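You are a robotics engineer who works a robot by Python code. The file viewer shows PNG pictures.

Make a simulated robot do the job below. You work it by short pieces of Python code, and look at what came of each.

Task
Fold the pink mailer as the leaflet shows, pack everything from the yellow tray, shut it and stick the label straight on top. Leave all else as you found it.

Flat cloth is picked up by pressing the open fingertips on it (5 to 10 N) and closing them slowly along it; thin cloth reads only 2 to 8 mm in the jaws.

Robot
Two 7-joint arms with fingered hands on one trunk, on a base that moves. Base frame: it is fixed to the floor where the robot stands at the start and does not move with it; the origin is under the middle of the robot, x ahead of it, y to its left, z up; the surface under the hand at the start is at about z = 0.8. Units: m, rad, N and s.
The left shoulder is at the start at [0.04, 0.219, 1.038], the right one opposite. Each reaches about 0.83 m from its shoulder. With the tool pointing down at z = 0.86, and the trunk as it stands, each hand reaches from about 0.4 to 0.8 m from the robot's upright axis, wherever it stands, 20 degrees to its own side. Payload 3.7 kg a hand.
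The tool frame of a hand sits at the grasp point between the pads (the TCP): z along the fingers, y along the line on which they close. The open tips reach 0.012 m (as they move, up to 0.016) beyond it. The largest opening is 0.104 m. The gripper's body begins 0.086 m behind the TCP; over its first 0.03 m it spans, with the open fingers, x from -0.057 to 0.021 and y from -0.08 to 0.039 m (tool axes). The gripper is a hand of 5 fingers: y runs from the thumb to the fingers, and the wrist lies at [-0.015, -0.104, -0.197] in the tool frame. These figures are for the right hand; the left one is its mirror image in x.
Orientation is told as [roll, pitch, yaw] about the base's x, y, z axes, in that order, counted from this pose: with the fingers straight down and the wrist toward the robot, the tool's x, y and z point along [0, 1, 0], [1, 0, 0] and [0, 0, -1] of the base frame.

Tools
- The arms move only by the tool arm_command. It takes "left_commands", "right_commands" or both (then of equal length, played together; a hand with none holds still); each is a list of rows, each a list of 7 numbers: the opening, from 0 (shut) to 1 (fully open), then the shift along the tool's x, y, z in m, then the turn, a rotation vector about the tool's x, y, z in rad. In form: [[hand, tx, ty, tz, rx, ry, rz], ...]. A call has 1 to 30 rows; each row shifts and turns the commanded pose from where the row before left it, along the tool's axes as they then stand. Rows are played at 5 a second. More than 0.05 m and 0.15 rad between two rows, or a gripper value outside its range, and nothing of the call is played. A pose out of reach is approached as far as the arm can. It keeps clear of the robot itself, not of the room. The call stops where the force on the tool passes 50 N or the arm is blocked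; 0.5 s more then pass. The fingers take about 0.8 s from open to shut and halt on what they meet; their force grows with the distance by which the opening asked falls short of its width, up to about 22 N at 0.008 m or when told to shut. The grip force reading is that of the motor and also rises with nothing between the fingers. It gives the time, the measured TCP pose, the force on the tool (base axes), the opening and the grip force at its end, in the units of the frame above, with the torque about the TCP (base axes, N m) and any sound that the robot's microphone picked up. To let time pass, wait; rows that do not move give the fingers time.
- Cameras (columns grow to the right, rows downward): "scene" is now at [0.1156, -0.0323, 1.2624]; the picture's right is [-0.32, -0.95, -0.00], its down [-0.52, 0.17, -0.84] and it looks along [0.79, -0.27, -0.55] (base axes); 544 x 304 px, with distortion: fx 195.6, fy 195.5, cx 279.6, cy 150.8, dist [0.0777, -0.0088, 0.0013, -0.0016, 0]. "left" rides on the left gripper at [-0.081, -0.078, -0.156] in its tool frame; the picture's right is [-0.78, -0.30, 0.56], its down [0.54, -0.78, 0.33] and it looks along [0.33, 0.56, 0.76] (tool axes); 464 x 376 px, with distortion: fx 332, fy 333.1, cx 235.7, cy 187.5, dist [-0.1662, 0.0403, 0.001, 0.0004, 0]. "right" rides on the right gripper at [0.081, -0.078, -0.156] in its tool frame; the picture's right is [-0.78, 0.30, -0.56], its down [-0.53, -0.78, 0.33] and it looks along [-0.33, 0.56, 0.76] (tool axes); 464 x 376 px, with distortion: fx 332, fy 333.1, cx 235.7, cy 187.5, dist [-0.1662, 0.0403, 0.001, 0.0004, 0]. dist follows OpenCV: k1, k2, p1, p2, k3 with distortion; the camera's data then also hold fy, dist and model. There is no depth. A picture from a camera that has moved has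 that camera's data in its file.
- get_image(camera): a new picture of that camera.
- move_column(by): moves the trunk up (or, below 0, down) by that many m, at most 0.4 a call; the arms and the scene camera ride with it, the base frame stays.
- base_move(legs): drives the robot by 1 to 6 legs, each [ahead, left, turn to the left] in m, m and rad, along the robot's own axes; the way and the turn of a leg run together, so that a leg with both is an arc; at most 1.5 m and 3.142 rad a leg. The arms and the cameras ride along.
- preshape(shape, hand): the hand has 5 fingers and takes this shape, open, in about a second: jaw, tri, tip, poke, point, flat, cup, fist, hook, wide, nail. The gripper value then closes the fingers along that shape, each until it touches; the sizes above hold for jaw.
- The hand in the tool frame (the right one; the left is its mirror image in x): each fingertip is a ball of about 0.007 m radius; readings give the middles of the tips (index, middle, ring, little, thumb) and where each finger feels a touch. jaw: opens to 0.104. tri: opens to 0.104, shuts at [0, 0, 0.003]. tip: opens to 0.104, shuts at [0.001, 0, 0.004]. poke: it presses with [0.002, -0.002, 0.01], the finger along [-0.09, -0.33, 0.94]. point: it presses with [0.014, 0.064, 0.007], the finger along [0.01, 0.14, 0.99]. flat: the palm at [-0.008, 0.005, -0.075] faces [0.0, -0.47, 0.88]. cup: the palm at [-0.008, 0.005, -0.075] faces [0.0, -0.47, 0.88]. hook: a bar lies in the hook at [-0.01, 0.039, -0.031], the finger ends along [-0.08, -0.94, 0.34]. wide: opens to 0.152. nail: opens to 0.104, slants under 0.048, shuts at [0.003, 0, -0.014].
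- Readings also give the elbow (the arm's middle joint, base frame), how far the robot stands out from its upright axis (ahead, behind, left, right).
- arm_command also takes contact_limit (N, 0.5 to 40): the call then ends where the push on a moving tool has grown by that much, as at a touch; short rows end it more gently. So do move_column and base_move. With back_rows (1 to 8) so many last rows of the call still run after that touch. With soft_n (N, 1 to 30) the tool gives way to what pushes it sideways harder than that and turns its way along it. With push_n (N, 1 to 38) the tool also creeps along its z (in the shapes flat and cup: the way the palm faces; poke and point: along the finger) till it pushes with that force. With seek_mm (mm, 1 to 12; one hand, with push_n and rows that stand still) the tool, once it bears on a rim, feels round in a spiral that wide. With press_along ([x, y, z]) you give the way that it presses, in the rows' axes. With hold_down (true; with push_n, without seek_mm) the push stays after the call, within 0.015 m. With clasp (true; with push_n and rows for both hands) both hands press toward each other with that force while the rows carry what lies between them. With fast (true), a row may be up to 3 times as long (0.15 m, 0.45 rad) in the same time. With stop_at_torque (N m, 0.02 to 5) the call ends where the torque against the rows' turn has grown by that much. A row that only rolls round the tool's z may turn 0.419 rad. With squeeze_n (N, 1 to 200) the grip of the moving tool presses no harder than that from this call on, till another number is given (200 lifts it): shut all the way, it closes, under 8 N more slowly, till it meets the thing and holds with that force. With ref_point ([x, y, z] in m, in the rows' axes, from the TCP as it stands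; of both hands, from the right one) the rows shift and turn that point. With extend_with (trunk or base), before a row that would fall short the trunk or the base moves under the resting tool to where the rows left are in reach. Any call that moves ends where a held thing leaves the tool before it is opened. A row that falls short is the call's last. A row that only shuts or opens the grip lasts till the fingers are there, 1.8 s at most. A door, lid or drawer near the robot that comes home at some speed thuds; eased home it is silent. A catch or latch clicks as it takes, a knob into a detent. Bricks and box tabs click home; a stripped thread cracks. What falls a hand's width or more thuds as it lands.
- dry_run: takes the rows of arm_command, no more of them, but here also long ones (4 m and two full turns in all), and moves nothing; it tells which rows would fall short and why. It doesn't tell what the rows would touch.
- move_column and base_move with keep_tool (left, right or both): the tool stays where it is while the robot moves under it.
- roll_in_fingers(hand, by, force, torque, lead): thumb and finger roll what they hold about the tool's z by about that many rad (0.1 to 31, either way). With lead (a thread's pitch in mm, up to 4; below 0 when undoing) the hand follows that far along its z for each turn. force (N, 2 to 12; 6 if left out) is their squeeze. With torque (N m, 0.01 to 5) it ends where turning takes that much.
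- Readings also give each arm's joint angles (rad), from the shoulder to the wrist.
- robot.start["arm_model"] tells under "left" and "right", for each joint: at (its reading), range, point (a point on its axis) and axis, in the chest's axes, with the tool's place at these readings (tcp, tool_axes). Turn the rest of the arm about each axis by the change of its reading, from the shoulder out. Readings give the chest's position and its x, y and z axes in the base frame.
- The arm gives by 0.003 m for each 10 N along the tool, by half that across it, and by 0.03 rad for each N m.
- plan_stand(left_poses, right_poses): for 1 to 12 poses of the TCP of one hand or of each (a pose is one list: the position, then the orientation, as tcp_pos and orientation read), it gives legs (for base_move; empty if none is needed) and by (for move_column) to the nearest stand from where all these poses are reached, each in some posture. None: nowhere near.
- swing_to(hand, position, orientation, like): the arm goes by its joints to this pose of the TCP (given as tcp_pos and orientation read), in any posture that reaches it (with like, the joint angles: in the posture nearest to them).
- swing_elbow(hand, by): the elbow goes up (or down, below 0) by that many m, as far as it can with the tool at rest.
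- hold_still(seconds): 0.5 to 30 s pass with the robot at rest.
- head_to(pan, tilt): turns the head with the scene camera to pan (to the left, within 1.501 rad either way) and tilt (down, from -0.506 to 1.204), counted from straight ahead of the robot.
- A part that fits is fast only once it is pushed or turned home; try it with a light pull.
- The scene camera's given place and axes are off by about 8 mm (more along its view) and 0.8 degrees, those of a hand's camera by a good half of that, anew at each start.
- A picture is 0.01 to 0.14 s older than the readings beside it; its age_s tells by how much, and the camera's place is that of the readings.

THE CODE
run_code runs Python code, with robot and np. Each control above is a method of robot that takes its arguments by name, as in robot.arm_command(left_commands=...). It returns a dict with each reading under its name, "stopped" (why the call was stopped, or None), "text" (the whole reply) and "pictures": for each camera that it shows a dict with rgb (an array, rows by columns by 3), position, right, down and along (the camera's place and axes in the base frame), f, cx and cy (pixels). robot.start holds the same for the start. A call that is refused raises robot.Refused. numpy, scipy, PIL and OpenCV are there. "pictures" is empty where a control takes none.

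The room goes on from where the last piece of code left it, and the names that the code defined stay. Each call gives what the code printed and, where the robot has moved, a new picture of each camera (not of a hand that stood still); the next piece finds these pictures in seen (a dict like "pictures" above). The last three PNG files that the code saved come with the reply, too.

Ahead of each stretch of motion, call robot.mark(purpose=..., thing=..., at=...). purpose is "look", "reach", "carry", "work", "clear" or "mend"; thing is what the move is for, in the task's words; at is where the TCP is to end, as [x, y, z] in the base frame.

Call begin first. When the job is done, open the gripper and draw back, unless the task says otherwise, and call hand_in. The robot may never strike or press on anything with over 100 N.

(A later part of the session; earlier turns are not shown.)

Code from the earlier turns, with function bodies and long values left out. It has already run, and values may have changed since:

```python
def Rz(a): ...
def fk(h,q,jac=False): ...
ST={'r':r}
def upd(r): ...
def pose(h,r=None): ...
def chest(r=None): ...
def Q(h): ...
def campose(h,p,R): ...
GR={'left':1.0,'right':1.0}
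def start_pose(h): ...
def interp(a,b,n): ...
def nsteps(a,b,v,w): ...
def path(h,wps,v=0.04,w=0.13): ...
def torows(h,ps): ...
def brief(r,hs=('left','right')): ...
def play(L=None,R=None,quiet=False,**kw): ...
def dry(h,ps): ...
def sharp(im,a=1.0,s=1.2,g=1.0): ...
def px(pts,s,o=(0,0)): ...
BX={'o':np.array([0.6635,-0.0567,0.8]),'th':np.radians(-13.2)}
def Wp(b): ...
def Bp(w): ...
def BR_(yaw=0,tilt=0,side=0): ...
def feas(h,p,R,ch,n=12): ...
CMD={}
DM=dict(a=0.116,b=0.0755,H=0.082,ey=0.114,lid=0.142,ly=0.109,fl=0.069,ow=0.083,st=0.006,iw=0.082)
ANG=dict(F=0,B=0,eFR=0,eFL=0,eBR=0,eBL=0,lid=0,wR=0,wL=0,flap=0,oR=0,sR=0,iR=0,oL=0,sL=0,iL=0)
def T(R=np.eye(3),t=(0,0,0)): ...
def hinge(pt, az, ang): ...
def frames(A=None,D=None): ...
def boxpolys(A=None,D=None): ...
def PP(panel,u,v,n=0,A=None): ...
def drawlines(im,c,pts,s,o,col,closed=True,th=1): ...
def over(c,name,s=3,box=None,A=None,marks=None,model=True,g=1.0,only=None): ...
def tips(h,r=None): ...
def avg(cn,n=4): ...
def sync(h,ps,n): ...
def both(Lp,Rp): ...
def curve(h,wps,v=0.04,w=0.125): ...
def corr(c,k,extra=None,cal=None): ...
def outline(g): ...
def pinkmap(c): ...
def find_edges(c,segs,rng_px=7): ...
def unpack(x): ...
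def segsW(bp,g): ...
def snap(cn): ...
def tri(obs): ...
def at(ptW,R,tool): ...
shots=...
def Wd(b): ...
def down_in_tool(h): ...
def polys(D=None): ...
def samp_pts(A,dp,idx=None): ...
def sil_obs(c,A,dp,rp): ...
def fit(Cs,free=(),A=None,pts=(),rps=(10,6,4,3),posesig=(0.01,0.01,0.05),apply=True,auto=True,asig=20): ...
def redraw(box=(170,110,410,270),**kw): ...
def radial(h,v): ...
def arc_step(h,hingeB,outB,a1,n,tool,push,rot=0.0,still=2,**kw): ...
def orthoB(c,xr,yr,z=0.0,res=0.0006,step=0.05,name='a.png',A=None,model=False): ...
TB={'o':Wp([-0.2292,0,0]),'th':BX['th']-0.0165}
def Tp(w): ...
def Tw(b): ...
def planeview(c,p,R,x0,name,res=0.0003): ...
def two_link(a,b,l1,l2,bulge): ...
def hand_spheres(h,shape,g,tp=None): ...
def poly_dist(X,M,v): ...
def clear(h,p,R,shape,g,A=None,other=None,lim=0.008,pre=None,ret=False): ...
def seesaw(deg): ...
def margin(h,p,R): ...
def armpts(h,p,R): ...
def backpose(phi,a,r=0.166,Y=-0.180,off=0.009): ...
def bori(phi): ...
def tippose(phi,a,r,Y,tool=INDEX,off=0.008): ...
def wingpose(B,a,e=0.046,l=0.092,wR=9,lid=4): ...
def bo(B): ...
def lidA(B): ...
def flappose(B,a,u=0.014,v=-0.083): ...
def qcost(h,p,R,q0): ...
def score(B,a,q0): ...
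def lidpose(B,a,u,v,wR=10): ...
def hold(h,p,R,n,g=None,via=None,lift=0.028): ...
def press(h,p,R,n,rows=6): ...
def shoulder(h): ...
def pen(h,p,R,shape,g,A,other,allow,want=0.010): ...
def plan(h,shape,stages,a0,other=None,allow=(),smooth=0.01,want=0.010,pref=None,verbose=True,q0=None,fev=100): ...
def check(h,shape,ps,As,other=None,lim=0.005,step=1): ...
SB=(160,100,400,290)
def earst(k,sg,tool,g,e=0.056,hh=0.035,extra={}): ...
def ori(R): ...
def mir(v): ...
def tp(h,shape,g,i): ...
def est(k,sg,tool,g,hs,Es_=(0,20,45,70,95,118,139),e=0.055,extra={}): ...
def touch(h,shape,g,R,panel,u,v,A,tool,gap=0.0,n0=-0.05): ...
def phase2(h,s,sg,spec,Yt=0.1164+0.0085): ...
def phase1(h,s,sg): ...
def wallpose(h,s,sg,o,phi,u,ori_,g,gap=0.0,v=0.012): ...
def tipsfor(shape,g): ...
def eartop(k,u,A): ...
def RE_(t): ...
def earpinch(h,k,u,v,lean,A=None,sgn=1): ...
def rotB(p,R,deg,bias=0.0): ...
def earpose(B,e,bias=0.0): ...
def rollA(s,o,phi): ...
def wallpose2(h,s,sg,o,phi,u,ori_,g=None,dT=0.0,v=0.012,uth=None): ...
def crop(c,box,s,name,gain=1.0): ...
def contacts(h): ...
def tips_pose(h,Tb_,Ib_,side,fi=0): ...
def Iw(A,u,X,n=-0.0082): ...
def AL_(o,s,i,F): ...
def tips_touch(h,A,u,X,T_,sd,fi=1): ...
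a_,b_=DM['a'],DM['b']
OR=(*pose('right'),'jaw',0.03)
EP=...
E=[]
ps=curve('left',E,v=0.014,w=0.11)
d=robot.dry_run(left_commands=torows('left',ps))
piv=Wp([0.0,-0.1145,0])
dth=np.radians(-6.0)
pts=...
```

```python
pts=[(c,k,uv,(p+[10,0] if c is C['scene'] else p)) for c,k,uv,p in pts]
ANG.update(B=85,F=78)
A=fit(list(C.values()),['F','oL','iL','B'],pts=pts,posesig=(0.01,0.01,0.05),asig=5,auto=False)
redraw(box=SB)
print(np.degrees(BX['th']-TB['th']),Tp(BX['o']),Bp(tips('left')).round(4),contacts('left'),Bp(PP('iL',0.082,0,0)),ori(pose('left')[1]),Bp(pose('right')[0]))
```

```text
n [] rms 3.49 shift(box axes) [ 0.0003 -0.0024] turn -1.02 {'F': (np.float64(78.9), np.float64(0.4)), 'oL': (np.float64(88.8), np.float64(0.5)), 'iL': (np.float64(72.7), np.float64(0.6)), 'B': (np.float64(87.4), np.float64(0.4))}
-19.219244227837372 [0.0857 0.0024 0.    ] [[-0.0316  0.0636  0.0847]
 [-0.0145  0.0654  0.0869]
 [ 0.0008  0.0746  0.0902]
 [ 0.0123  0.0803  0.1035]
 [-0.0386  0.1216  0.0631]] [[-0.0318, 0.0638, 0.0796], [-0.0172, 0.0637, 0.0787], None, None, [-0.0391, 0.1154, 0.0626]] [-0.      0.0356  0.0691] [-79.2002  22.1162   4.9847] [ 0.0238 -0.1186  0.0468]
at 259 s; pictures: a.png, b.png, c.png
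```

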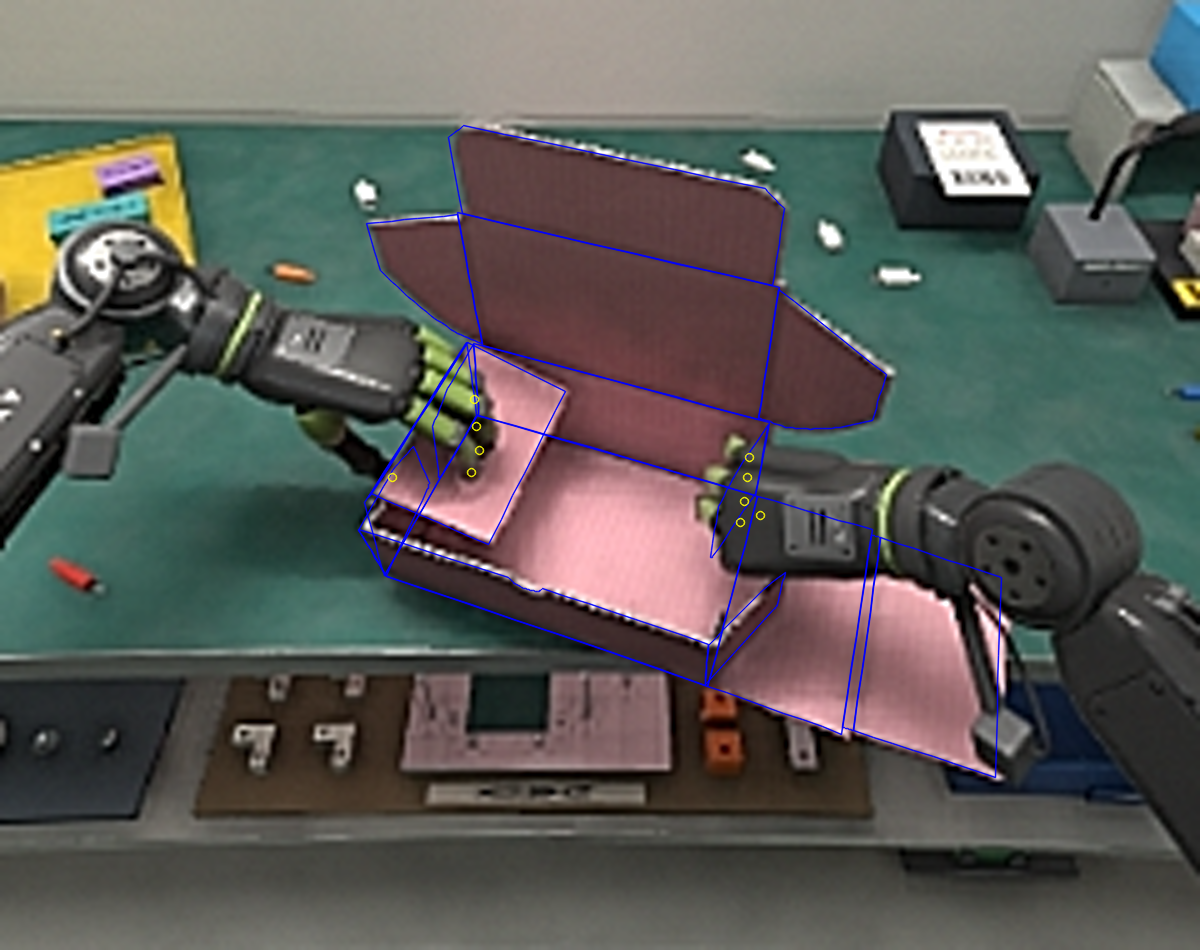

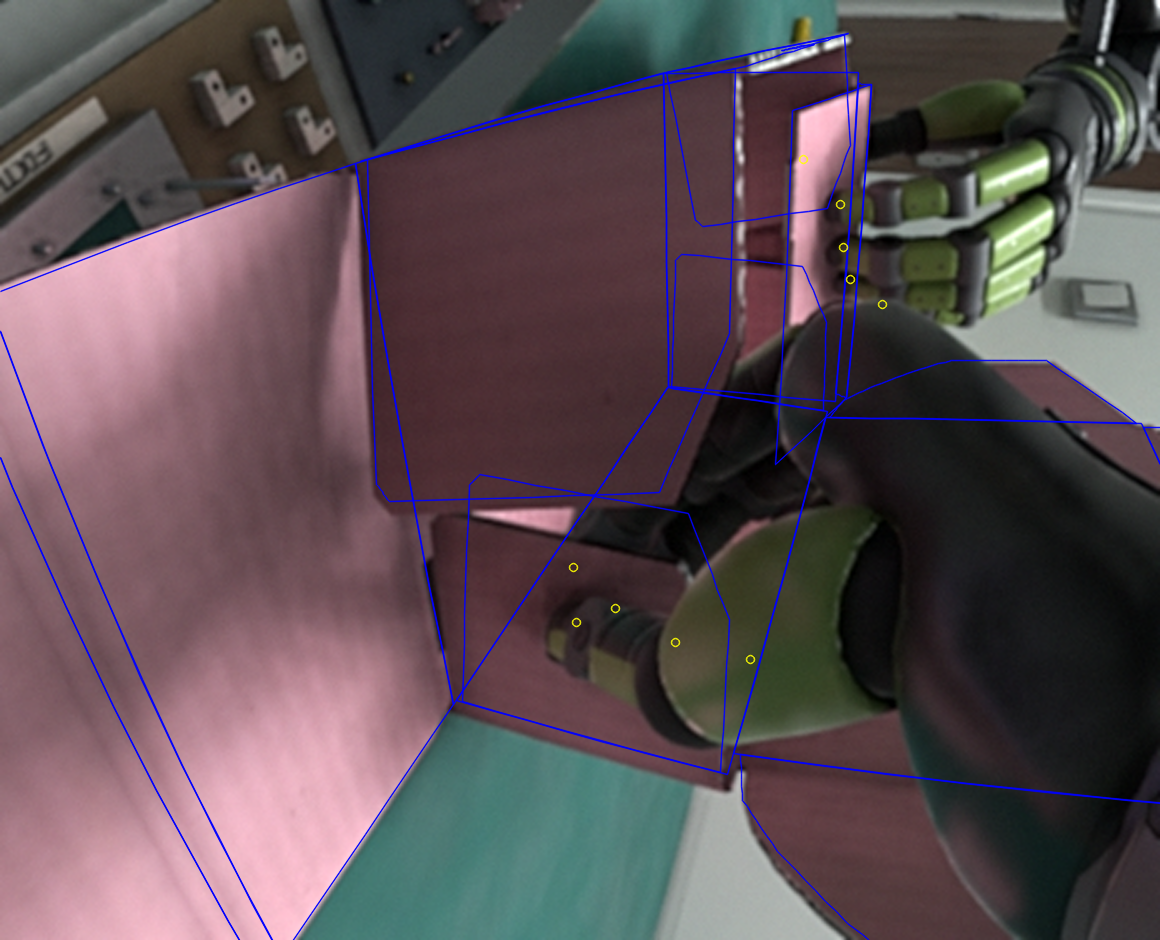

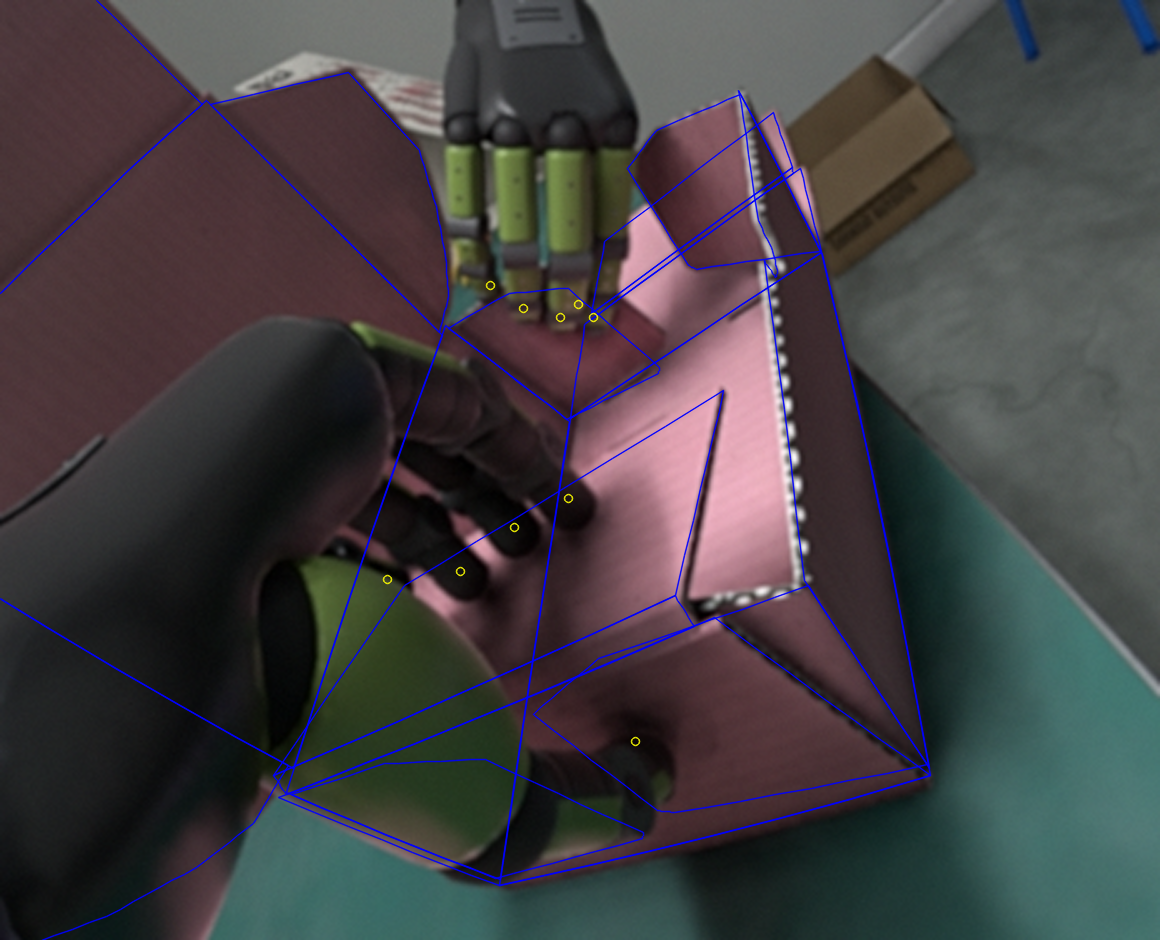

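```python
BX['o']=BX['o']+Wd([0,-0.0015,0]); ANG.update(eBR=100)
BX0={'o':BX['o'].copy(),'th':BX['th']}; piv=Wp([0.05,-0.116,0])
def setturn(deg):
    d=np.radians(deg); BX['o']=piv+Rz(d)@(BX0['o']-piv); BX['th']=BX0['th']+d
SP=[(3,(90,114,.055,(82,20,5),None,0.0,.03)),(6,(90,124,.056,(85,17,4),None,0.0,.03)),(9,(90,136,.057,(88,13,4),None,-0.0005,.03)),(11,(90,148,.057,(90,9,3),None,-0.001,.03)),(11,(90,160,.057,(90,5,3),None,-0.001,.03)),(11,(90,170,.057,(90,2,2),None,-0.001,.03))]
W4=[]
for t,a in SP:
    setturn(t); w=wallpose2('left','L',1,*a); W4.append(w); print(t,Bp(w[0]).round(4),w[0].round(4),'g %.2f'%w[2],w[4].round(3),margin('left',w[0],w[1]))
print(pose('left')[0])
setturn(9)
GR['left']=0.5
r=play(L=curve('left',[w[:3] for w in W4[:3]],v=0.008),contact_limit=16); print(contacts('left'))
shots(A=W4[2][3])
```

```text
3 [-0.0292  0.0922  0.0658] [0.5357 0.0665 0.8677] g 0.54 [ 0.05   0.034 -0.009] 0.82
6 [-0.0272  0.0929  0.0583] [0.5262 0.0677 0.8602] g 0.51 [ 0.045  0.03  -0.009] 0.83
9 [-0.0253  0.095   0.0496] [0.5171 0.0699 0.8515] g 0.44 [ 0.039  0.026 -0.008] 0.87
11 [-0.0242  0.0987  0.0428] [0.5117 0.0734 0.8447] g 0.34 [ 0.035  0.024 -0.008] 0.86
11 [-0.0242  0.1035  0.0377] [0.5135 0.0778 0.8396] g 0.25 [ 0.032  0.024 -0.007] 0.84
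11 [-0.0241  0.1079  0.0344] [0.5152 0.0818 0.8363] g 0.16 [ 0.03   0.024 -0.007] 0.81
[0.5481 0.0712 0.8787]
  off left [ 0.006  -0.0015  0.0063] 0.019
t 261.1 stopped: None
  left [0.5231 0.0684 0.8578] [ 0.089 -0.225 -1.948] F [9.4, 1.6, 13.4] T [-0.3, -0.06, -0.06] w 0.0604 ff 4.7
  > left_touch: [[-0.0049, 0.0348, 0.0076], [0.0145, 0.0397, 0.0107], [0.0295, 0.0334, 0.0054], -, [0.0002, -0.0316, 0.0037]]
  > right_touch: [[0.0075, 0.0033, 0.0029], [-0.0106, -0.0015, 0.0021], [-0.0254, -0.004, -0.0024], -, [-0.0015, -0.0016, 0.0042]]
  > left joints allow a turn about the tool's z of: [6.109, -1.396]
[[-0.0222, 0.0602, 0.0558], [-0.0024, 0.0558, 0.0556], [0.0118, 0.0639, 0.0606], None, [-0.0198, 0.126, 0.0453]]
at 261 s; pictures: scene, left, a.png, b.png, c.png
```

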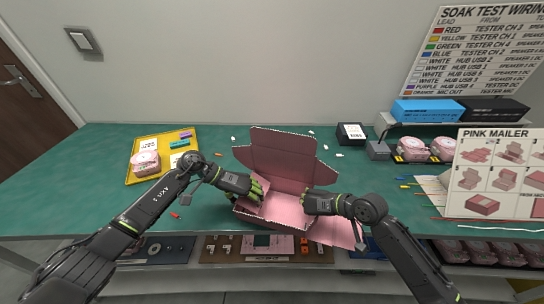

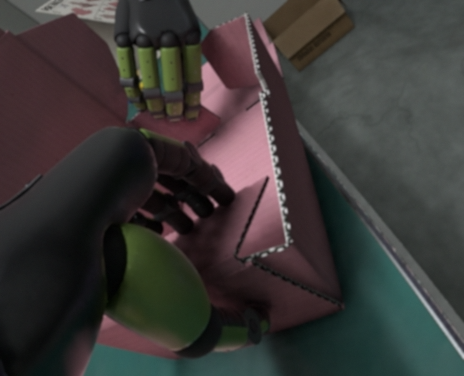

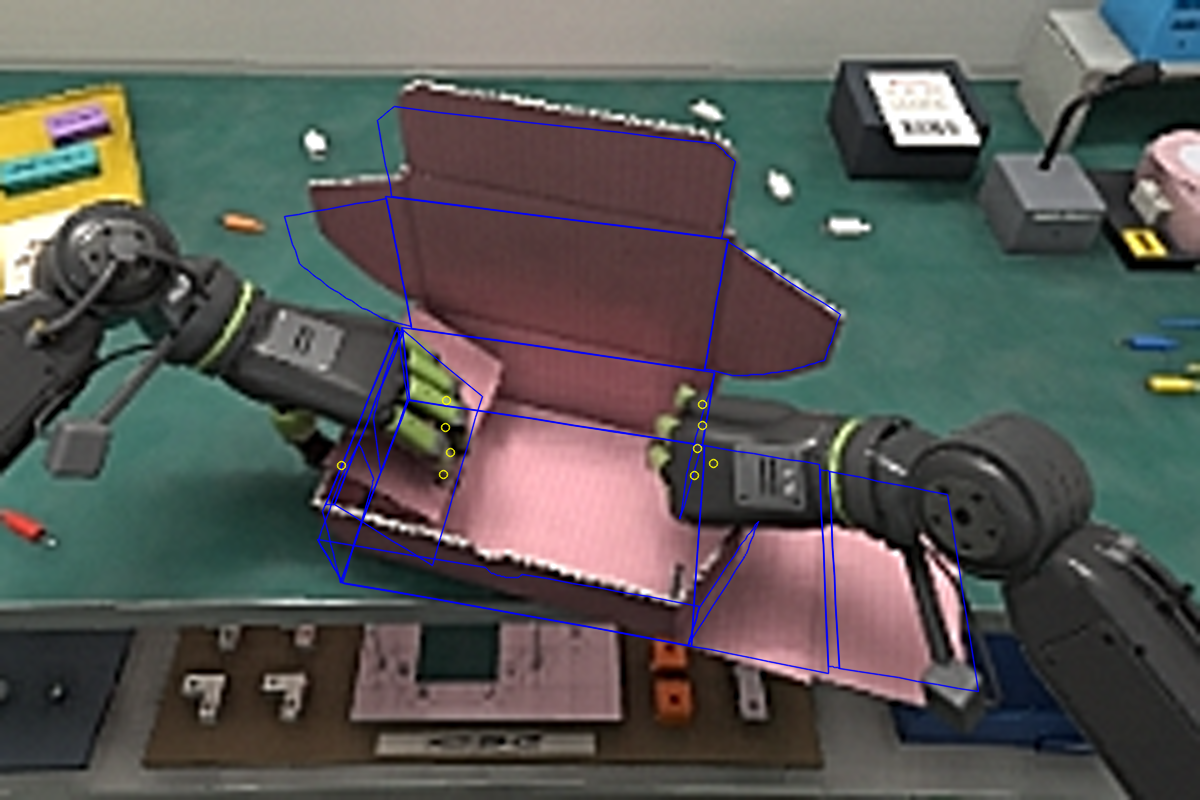

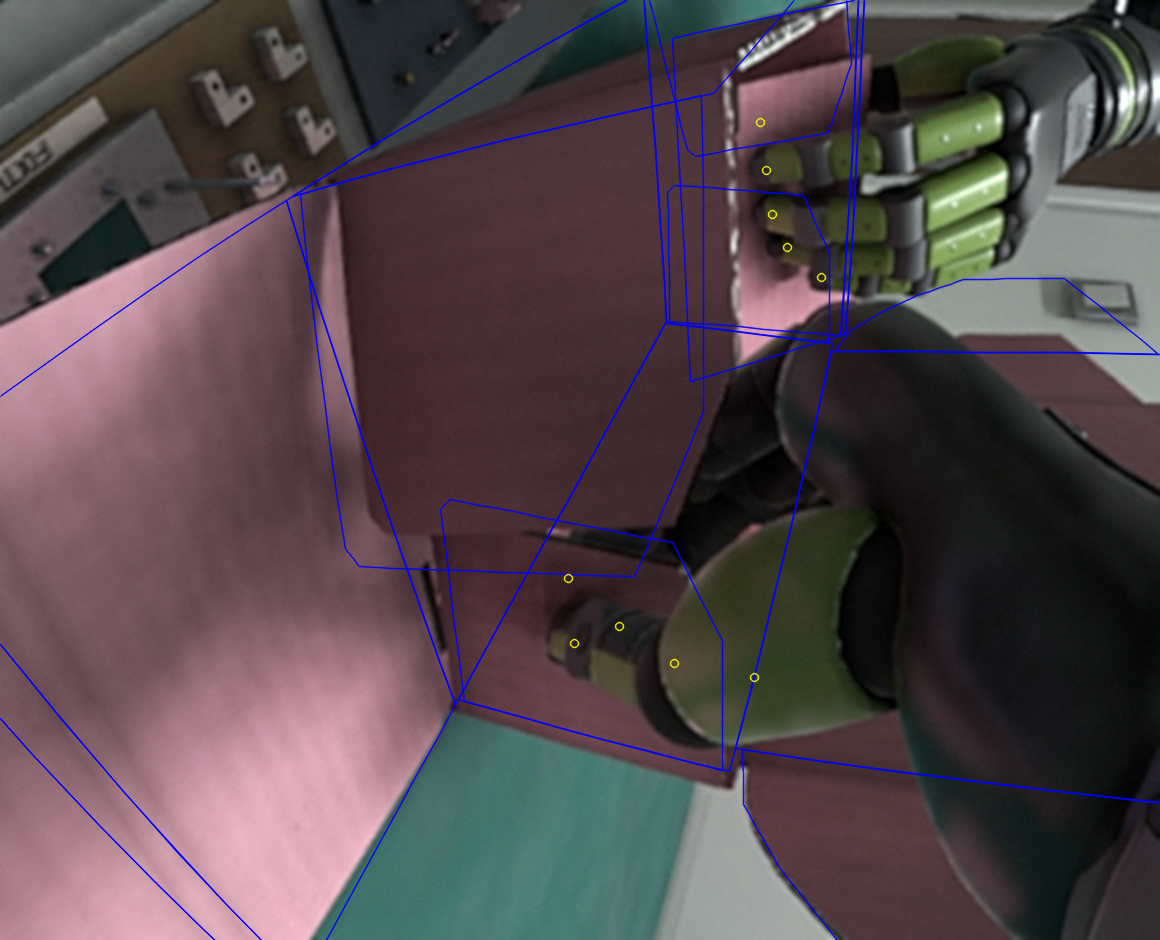

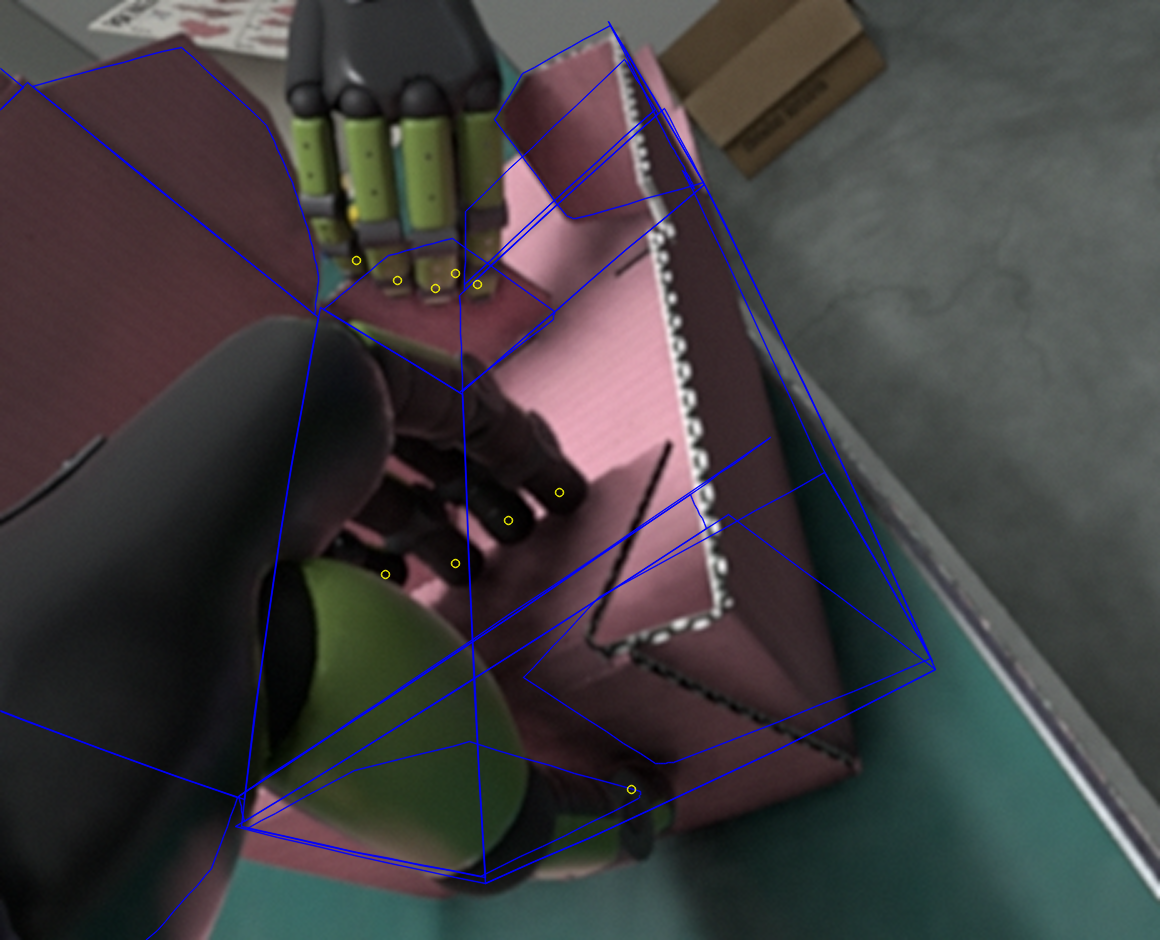

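```python
setturn(3); ANG.update(F=79,oL=88,sL=34,iL=88,B=87)
S_=lambda x,y:np.array([x,y])/5+[170,110]
pts=[(C['right'],'base',(b_,-a_),np.array([452,707])/2.5),(C['right'],'base',(-b_,-a_),np.array([330,181])/2.5),
     (C['left'],'F',(DM['H'],0.1145),np.array([612,36])/2.5),(C['left'],'F',(DM['H'],-0.1145),np.array([724,612])/2.5),
     (C['left'],'iL',(0.082,0.0685),np.array([670,441])/2.5),(C['left'],'iL',(0.0,0.0715),np.array([590,642])/2.5),(C['left'],'oL',(0.0,0.0759),np.array([857,764])/2.5),(C['left'],'oL',(0.0845,0.0759),np.array([630,653])/2.5),
     (C['right'],'iL',(0.082,0.0685),np.array([738,85])/2.5),(C['right'],'iL',(0.0,0.0715),np.array([868,58])/2.5),
     (C['scene'],'iL',(0.082,-0.0685),S_(503,364)),(C['scene'],'F',(DM['H'],-0.1145),S_(316,500)),(C['scene'],'F',(DM['H'],0.1145),S_(682,600)),
     (C['scene'],'lid',(DM['lid'],0.107),S_(405,178)),(C['scene'],'lid',(DM['lid'],-0.107),S_(728,236))]
A=fit(list(C.values()),['F','oL','iL','B','sL'],pts=pts,posesig=(0.01,0.01,0.05),asig=8,auto=False)
redraw(box=SB)
print(np.degrees(BX['th']-TB['th']),Tp(BX['o']),Bp(tips('left')).round(4),contacts('left'),Bp(PP('iL',0.082,0,0)),ori(pose('left')[1]),Bp(pose('right')[0]))
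print([k for k in ST['r'].keys()])
```

```text
n [] rms 2.73 shift(box axes) [-0.0001  0.001 ] turn 0.32 {'F': (np.float64(78.4), np.float64(0.3)), 'oL': (np.float64(88.8), np.float64(0.6)), 'iL': (np.float64(86.7), np.float64(5.2)), 'B': (np.float64(87.6), np.float64(0.4)), 'sL': (np.float64(34.4), np.float64(5.4))}
-15.896949863246748 [0.0788 0.0013 0.    ] [[-0.0393  0.0479  0.0598]
 [-0.0228  0.049   0.0619]
 [-0.0081  0.0574  0.0667]
 [ 0.0044  0.0608  0.0798]
 [-0.0427  0.1216  0.0451]] [[-0.0398, 0.0509, 0.0558], [-0.0197, 0.0485, 0.0556], [-0.0064, 0.058, 0.0606], None, [-0.044, 0.1166, 0.0453]] [0.     0.0435 0.0502] [-82.2933  12.8916   5.0993] [ 0.025  -0.1179  0.0484]
['stopped', 'text', 't', 'left_tcp_pos', 'left_orientation', 'left_force', 'left_torque', 'left_grip_width', 'left_finger_force', 'left_shape', 'left_fingertips', 'left_touch', 'left_joint angles', 'left_elbow', 'right_tcp_pos', 'right_orientation', 'right_force', 'right_torque', 'right_grip_width', 'right_finger_force', 'right_shape', 'right_fingertips', 'right_touch', 'right_joint angles', 'right_elbow', "left joints allow a turn about the tool's z of", 'trunk travel left (down, up)', 'robot x, y, heading', 'stands out', 'chest position', 'chest axes', 'head pan, tilt', 'pictures']
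at 261 s; pictures: a.png, b.png, c.png
```

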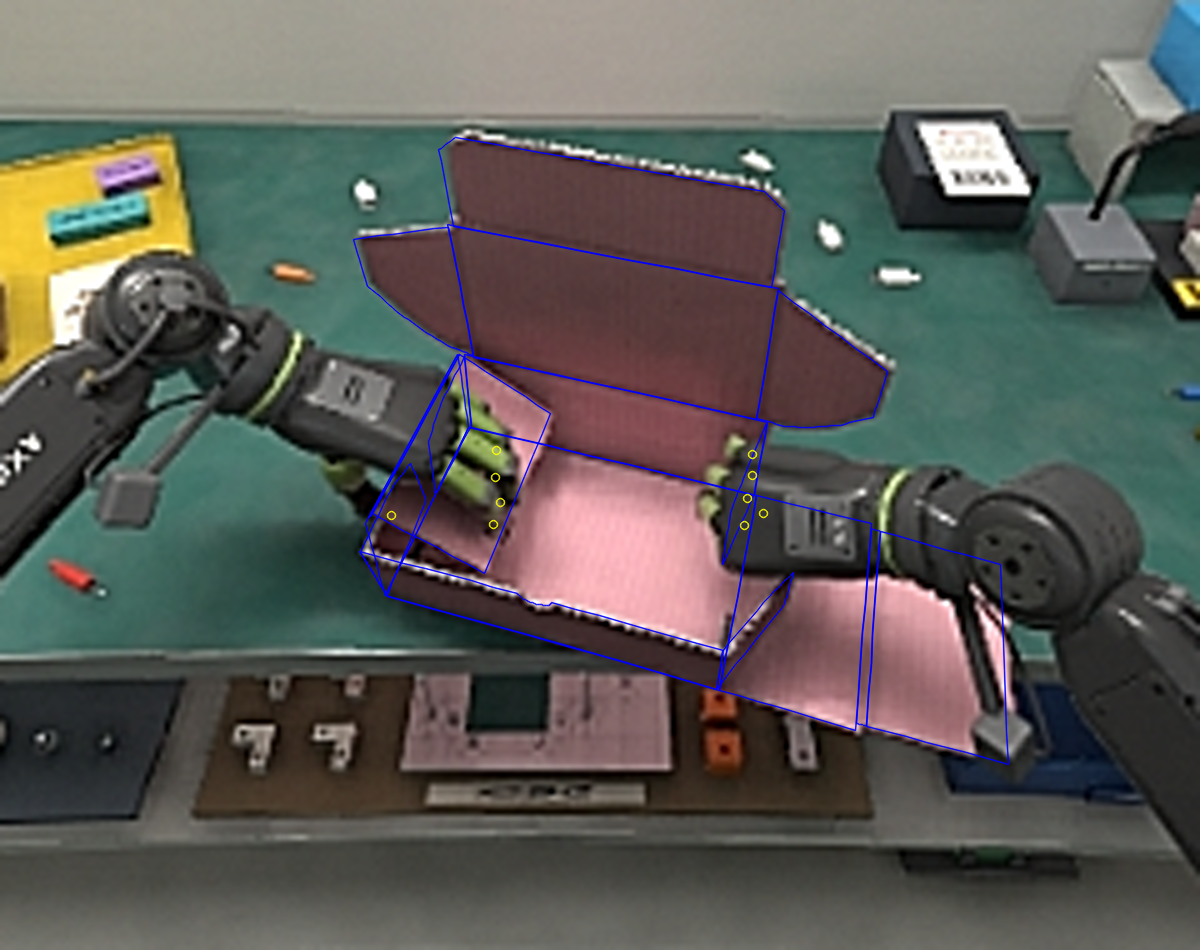

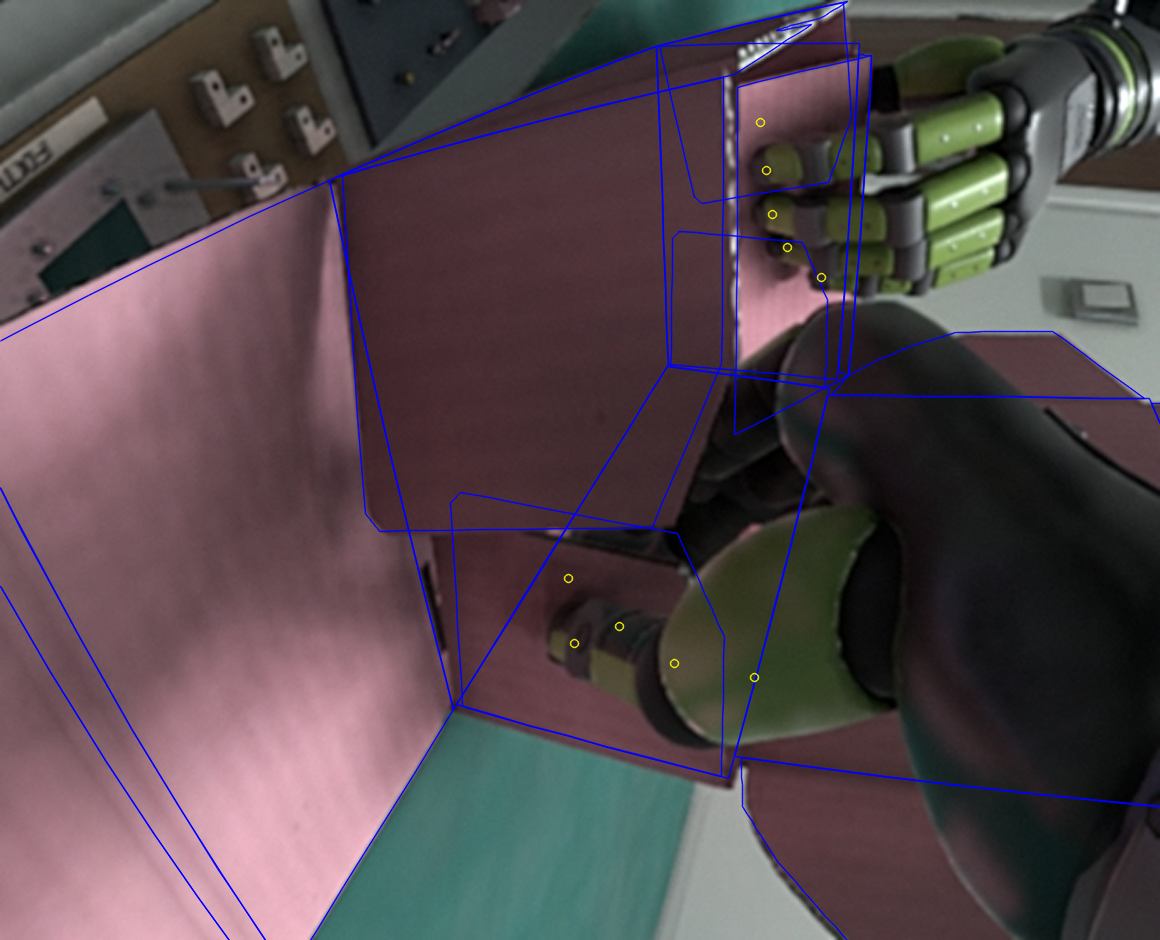

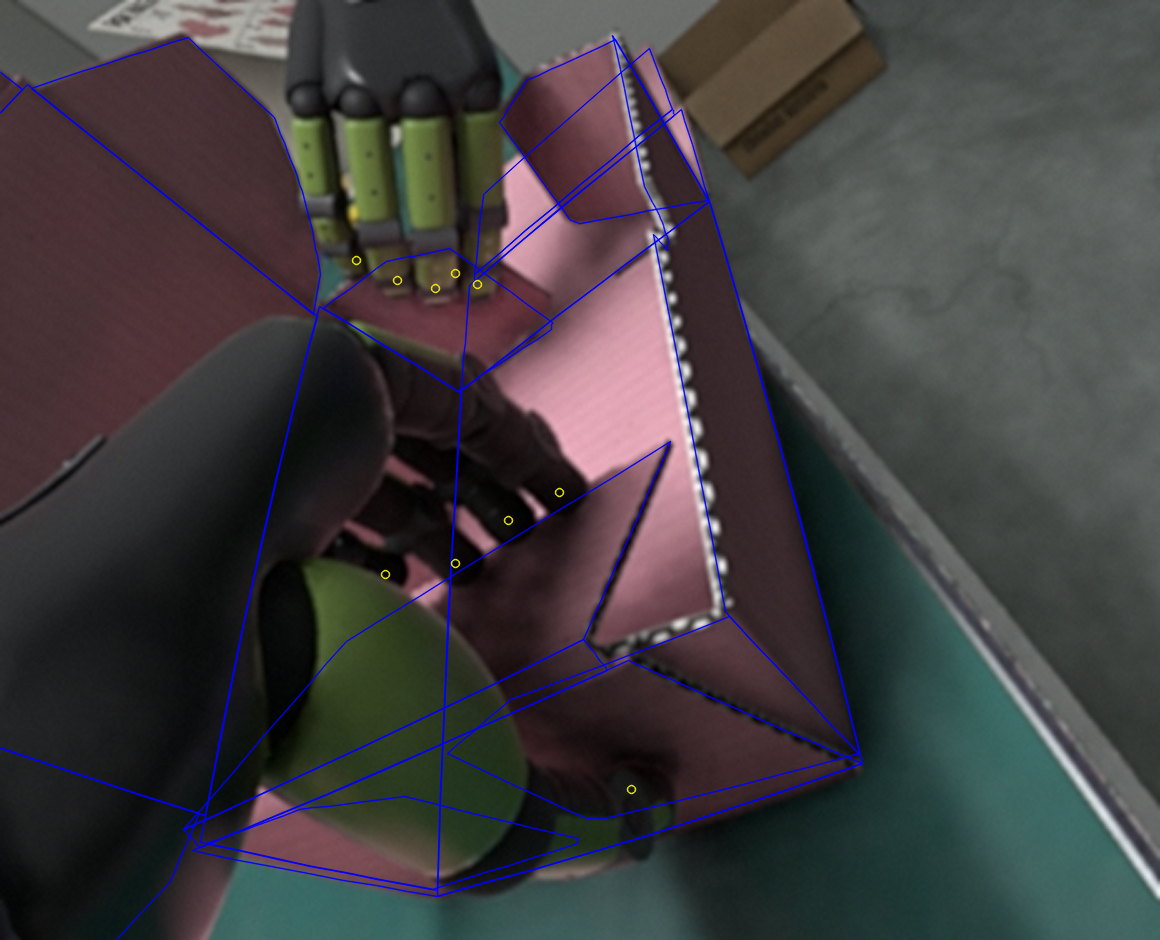

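```python
def wp3(o,s,i,u,ori_,dT,v=0.035):
    A=AL_(o,s,i,78); h='left'; R=BR_(-ori_[0],ori_[1],ori_[2]); gg=0.55; M=frames(A)['oL']
    for it in range(5):
        p,n,w=touch(h,'jaw',gg,R,'iL',u,v,A,tp(h,'jaw',gg,0),n0=-0.02); th=np.linalg.inv(M)@np.r_[Bp(p+R@tp(h,'jaw',gg,4)),1]
        gg=float(np.clip(gg+(th[2]+0.0085+dT)/0.104/abs((Rz(BX['th'])@M[:3,2])@R[:,1]),0,1))
    return (p,R,gg)
U=[wp3(90,15,95,.068,(84,17,5),-0.002),wp3(90,15,80,.064,(85,23,5),-0.004),wp3(90,15,73,.063,(86,26,5),-0.004)]
for w in U: print(Bp(w[0]).round(4),round(w[2],2))
CMD['left']=(W4[2][0],W4[2][1]); GR['left']=0.55
robot.mark(purpose='mend',thing='left inner wall of the pink mailer, eased so the front ear lies flush',at=U[-1][0].tolist())
r=play(L=curve('left',U,v=0.008)+[U[-1]]); print(contacts('left'),r['right_force'])
shots(A=AL_(90,15,73,76))
```

```text
[-0.0333  0.0862  0.0687] 0.6
[-0.0325  0.0866  0.0828] 0.58
[-0.0318  0.0876  0.0887] 0.58
  off left [ 0.0012  0.0011 -0.0034] 0.011
t 262.9 stopped: None
  left [0.5322 0.0659 0.8872] [ 0.086 -0.446 -2.005] F [0.1, 1.8, 0.1] T [0.02, 0.02, 0.02] w 0.0583 ff 2.0
  > left_touch: [[-0.0071, 0.0317, 0.0089], -, -, -, [-0.0007, -0.0323, 0.0057]]
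  > right_touch: [[0.0084, 0.0041, 0.0031], [-0.0101, -0.0012, 0.0024], [-0.0245, -0.005, -0.0037], -, [-0.0013, -0.002, 0.0042]]
  > left joints allow a turn about the tool's z of: [5.061, -1.047]
[[-0.0351, 0.0561, 0.0904], None, None, None, [-0.0336, 0.1157, 0.0662]] [-0.7, -2.6, 0.6]
at 263 s; pictures: scene, left, a.png, b.png, c.png
```

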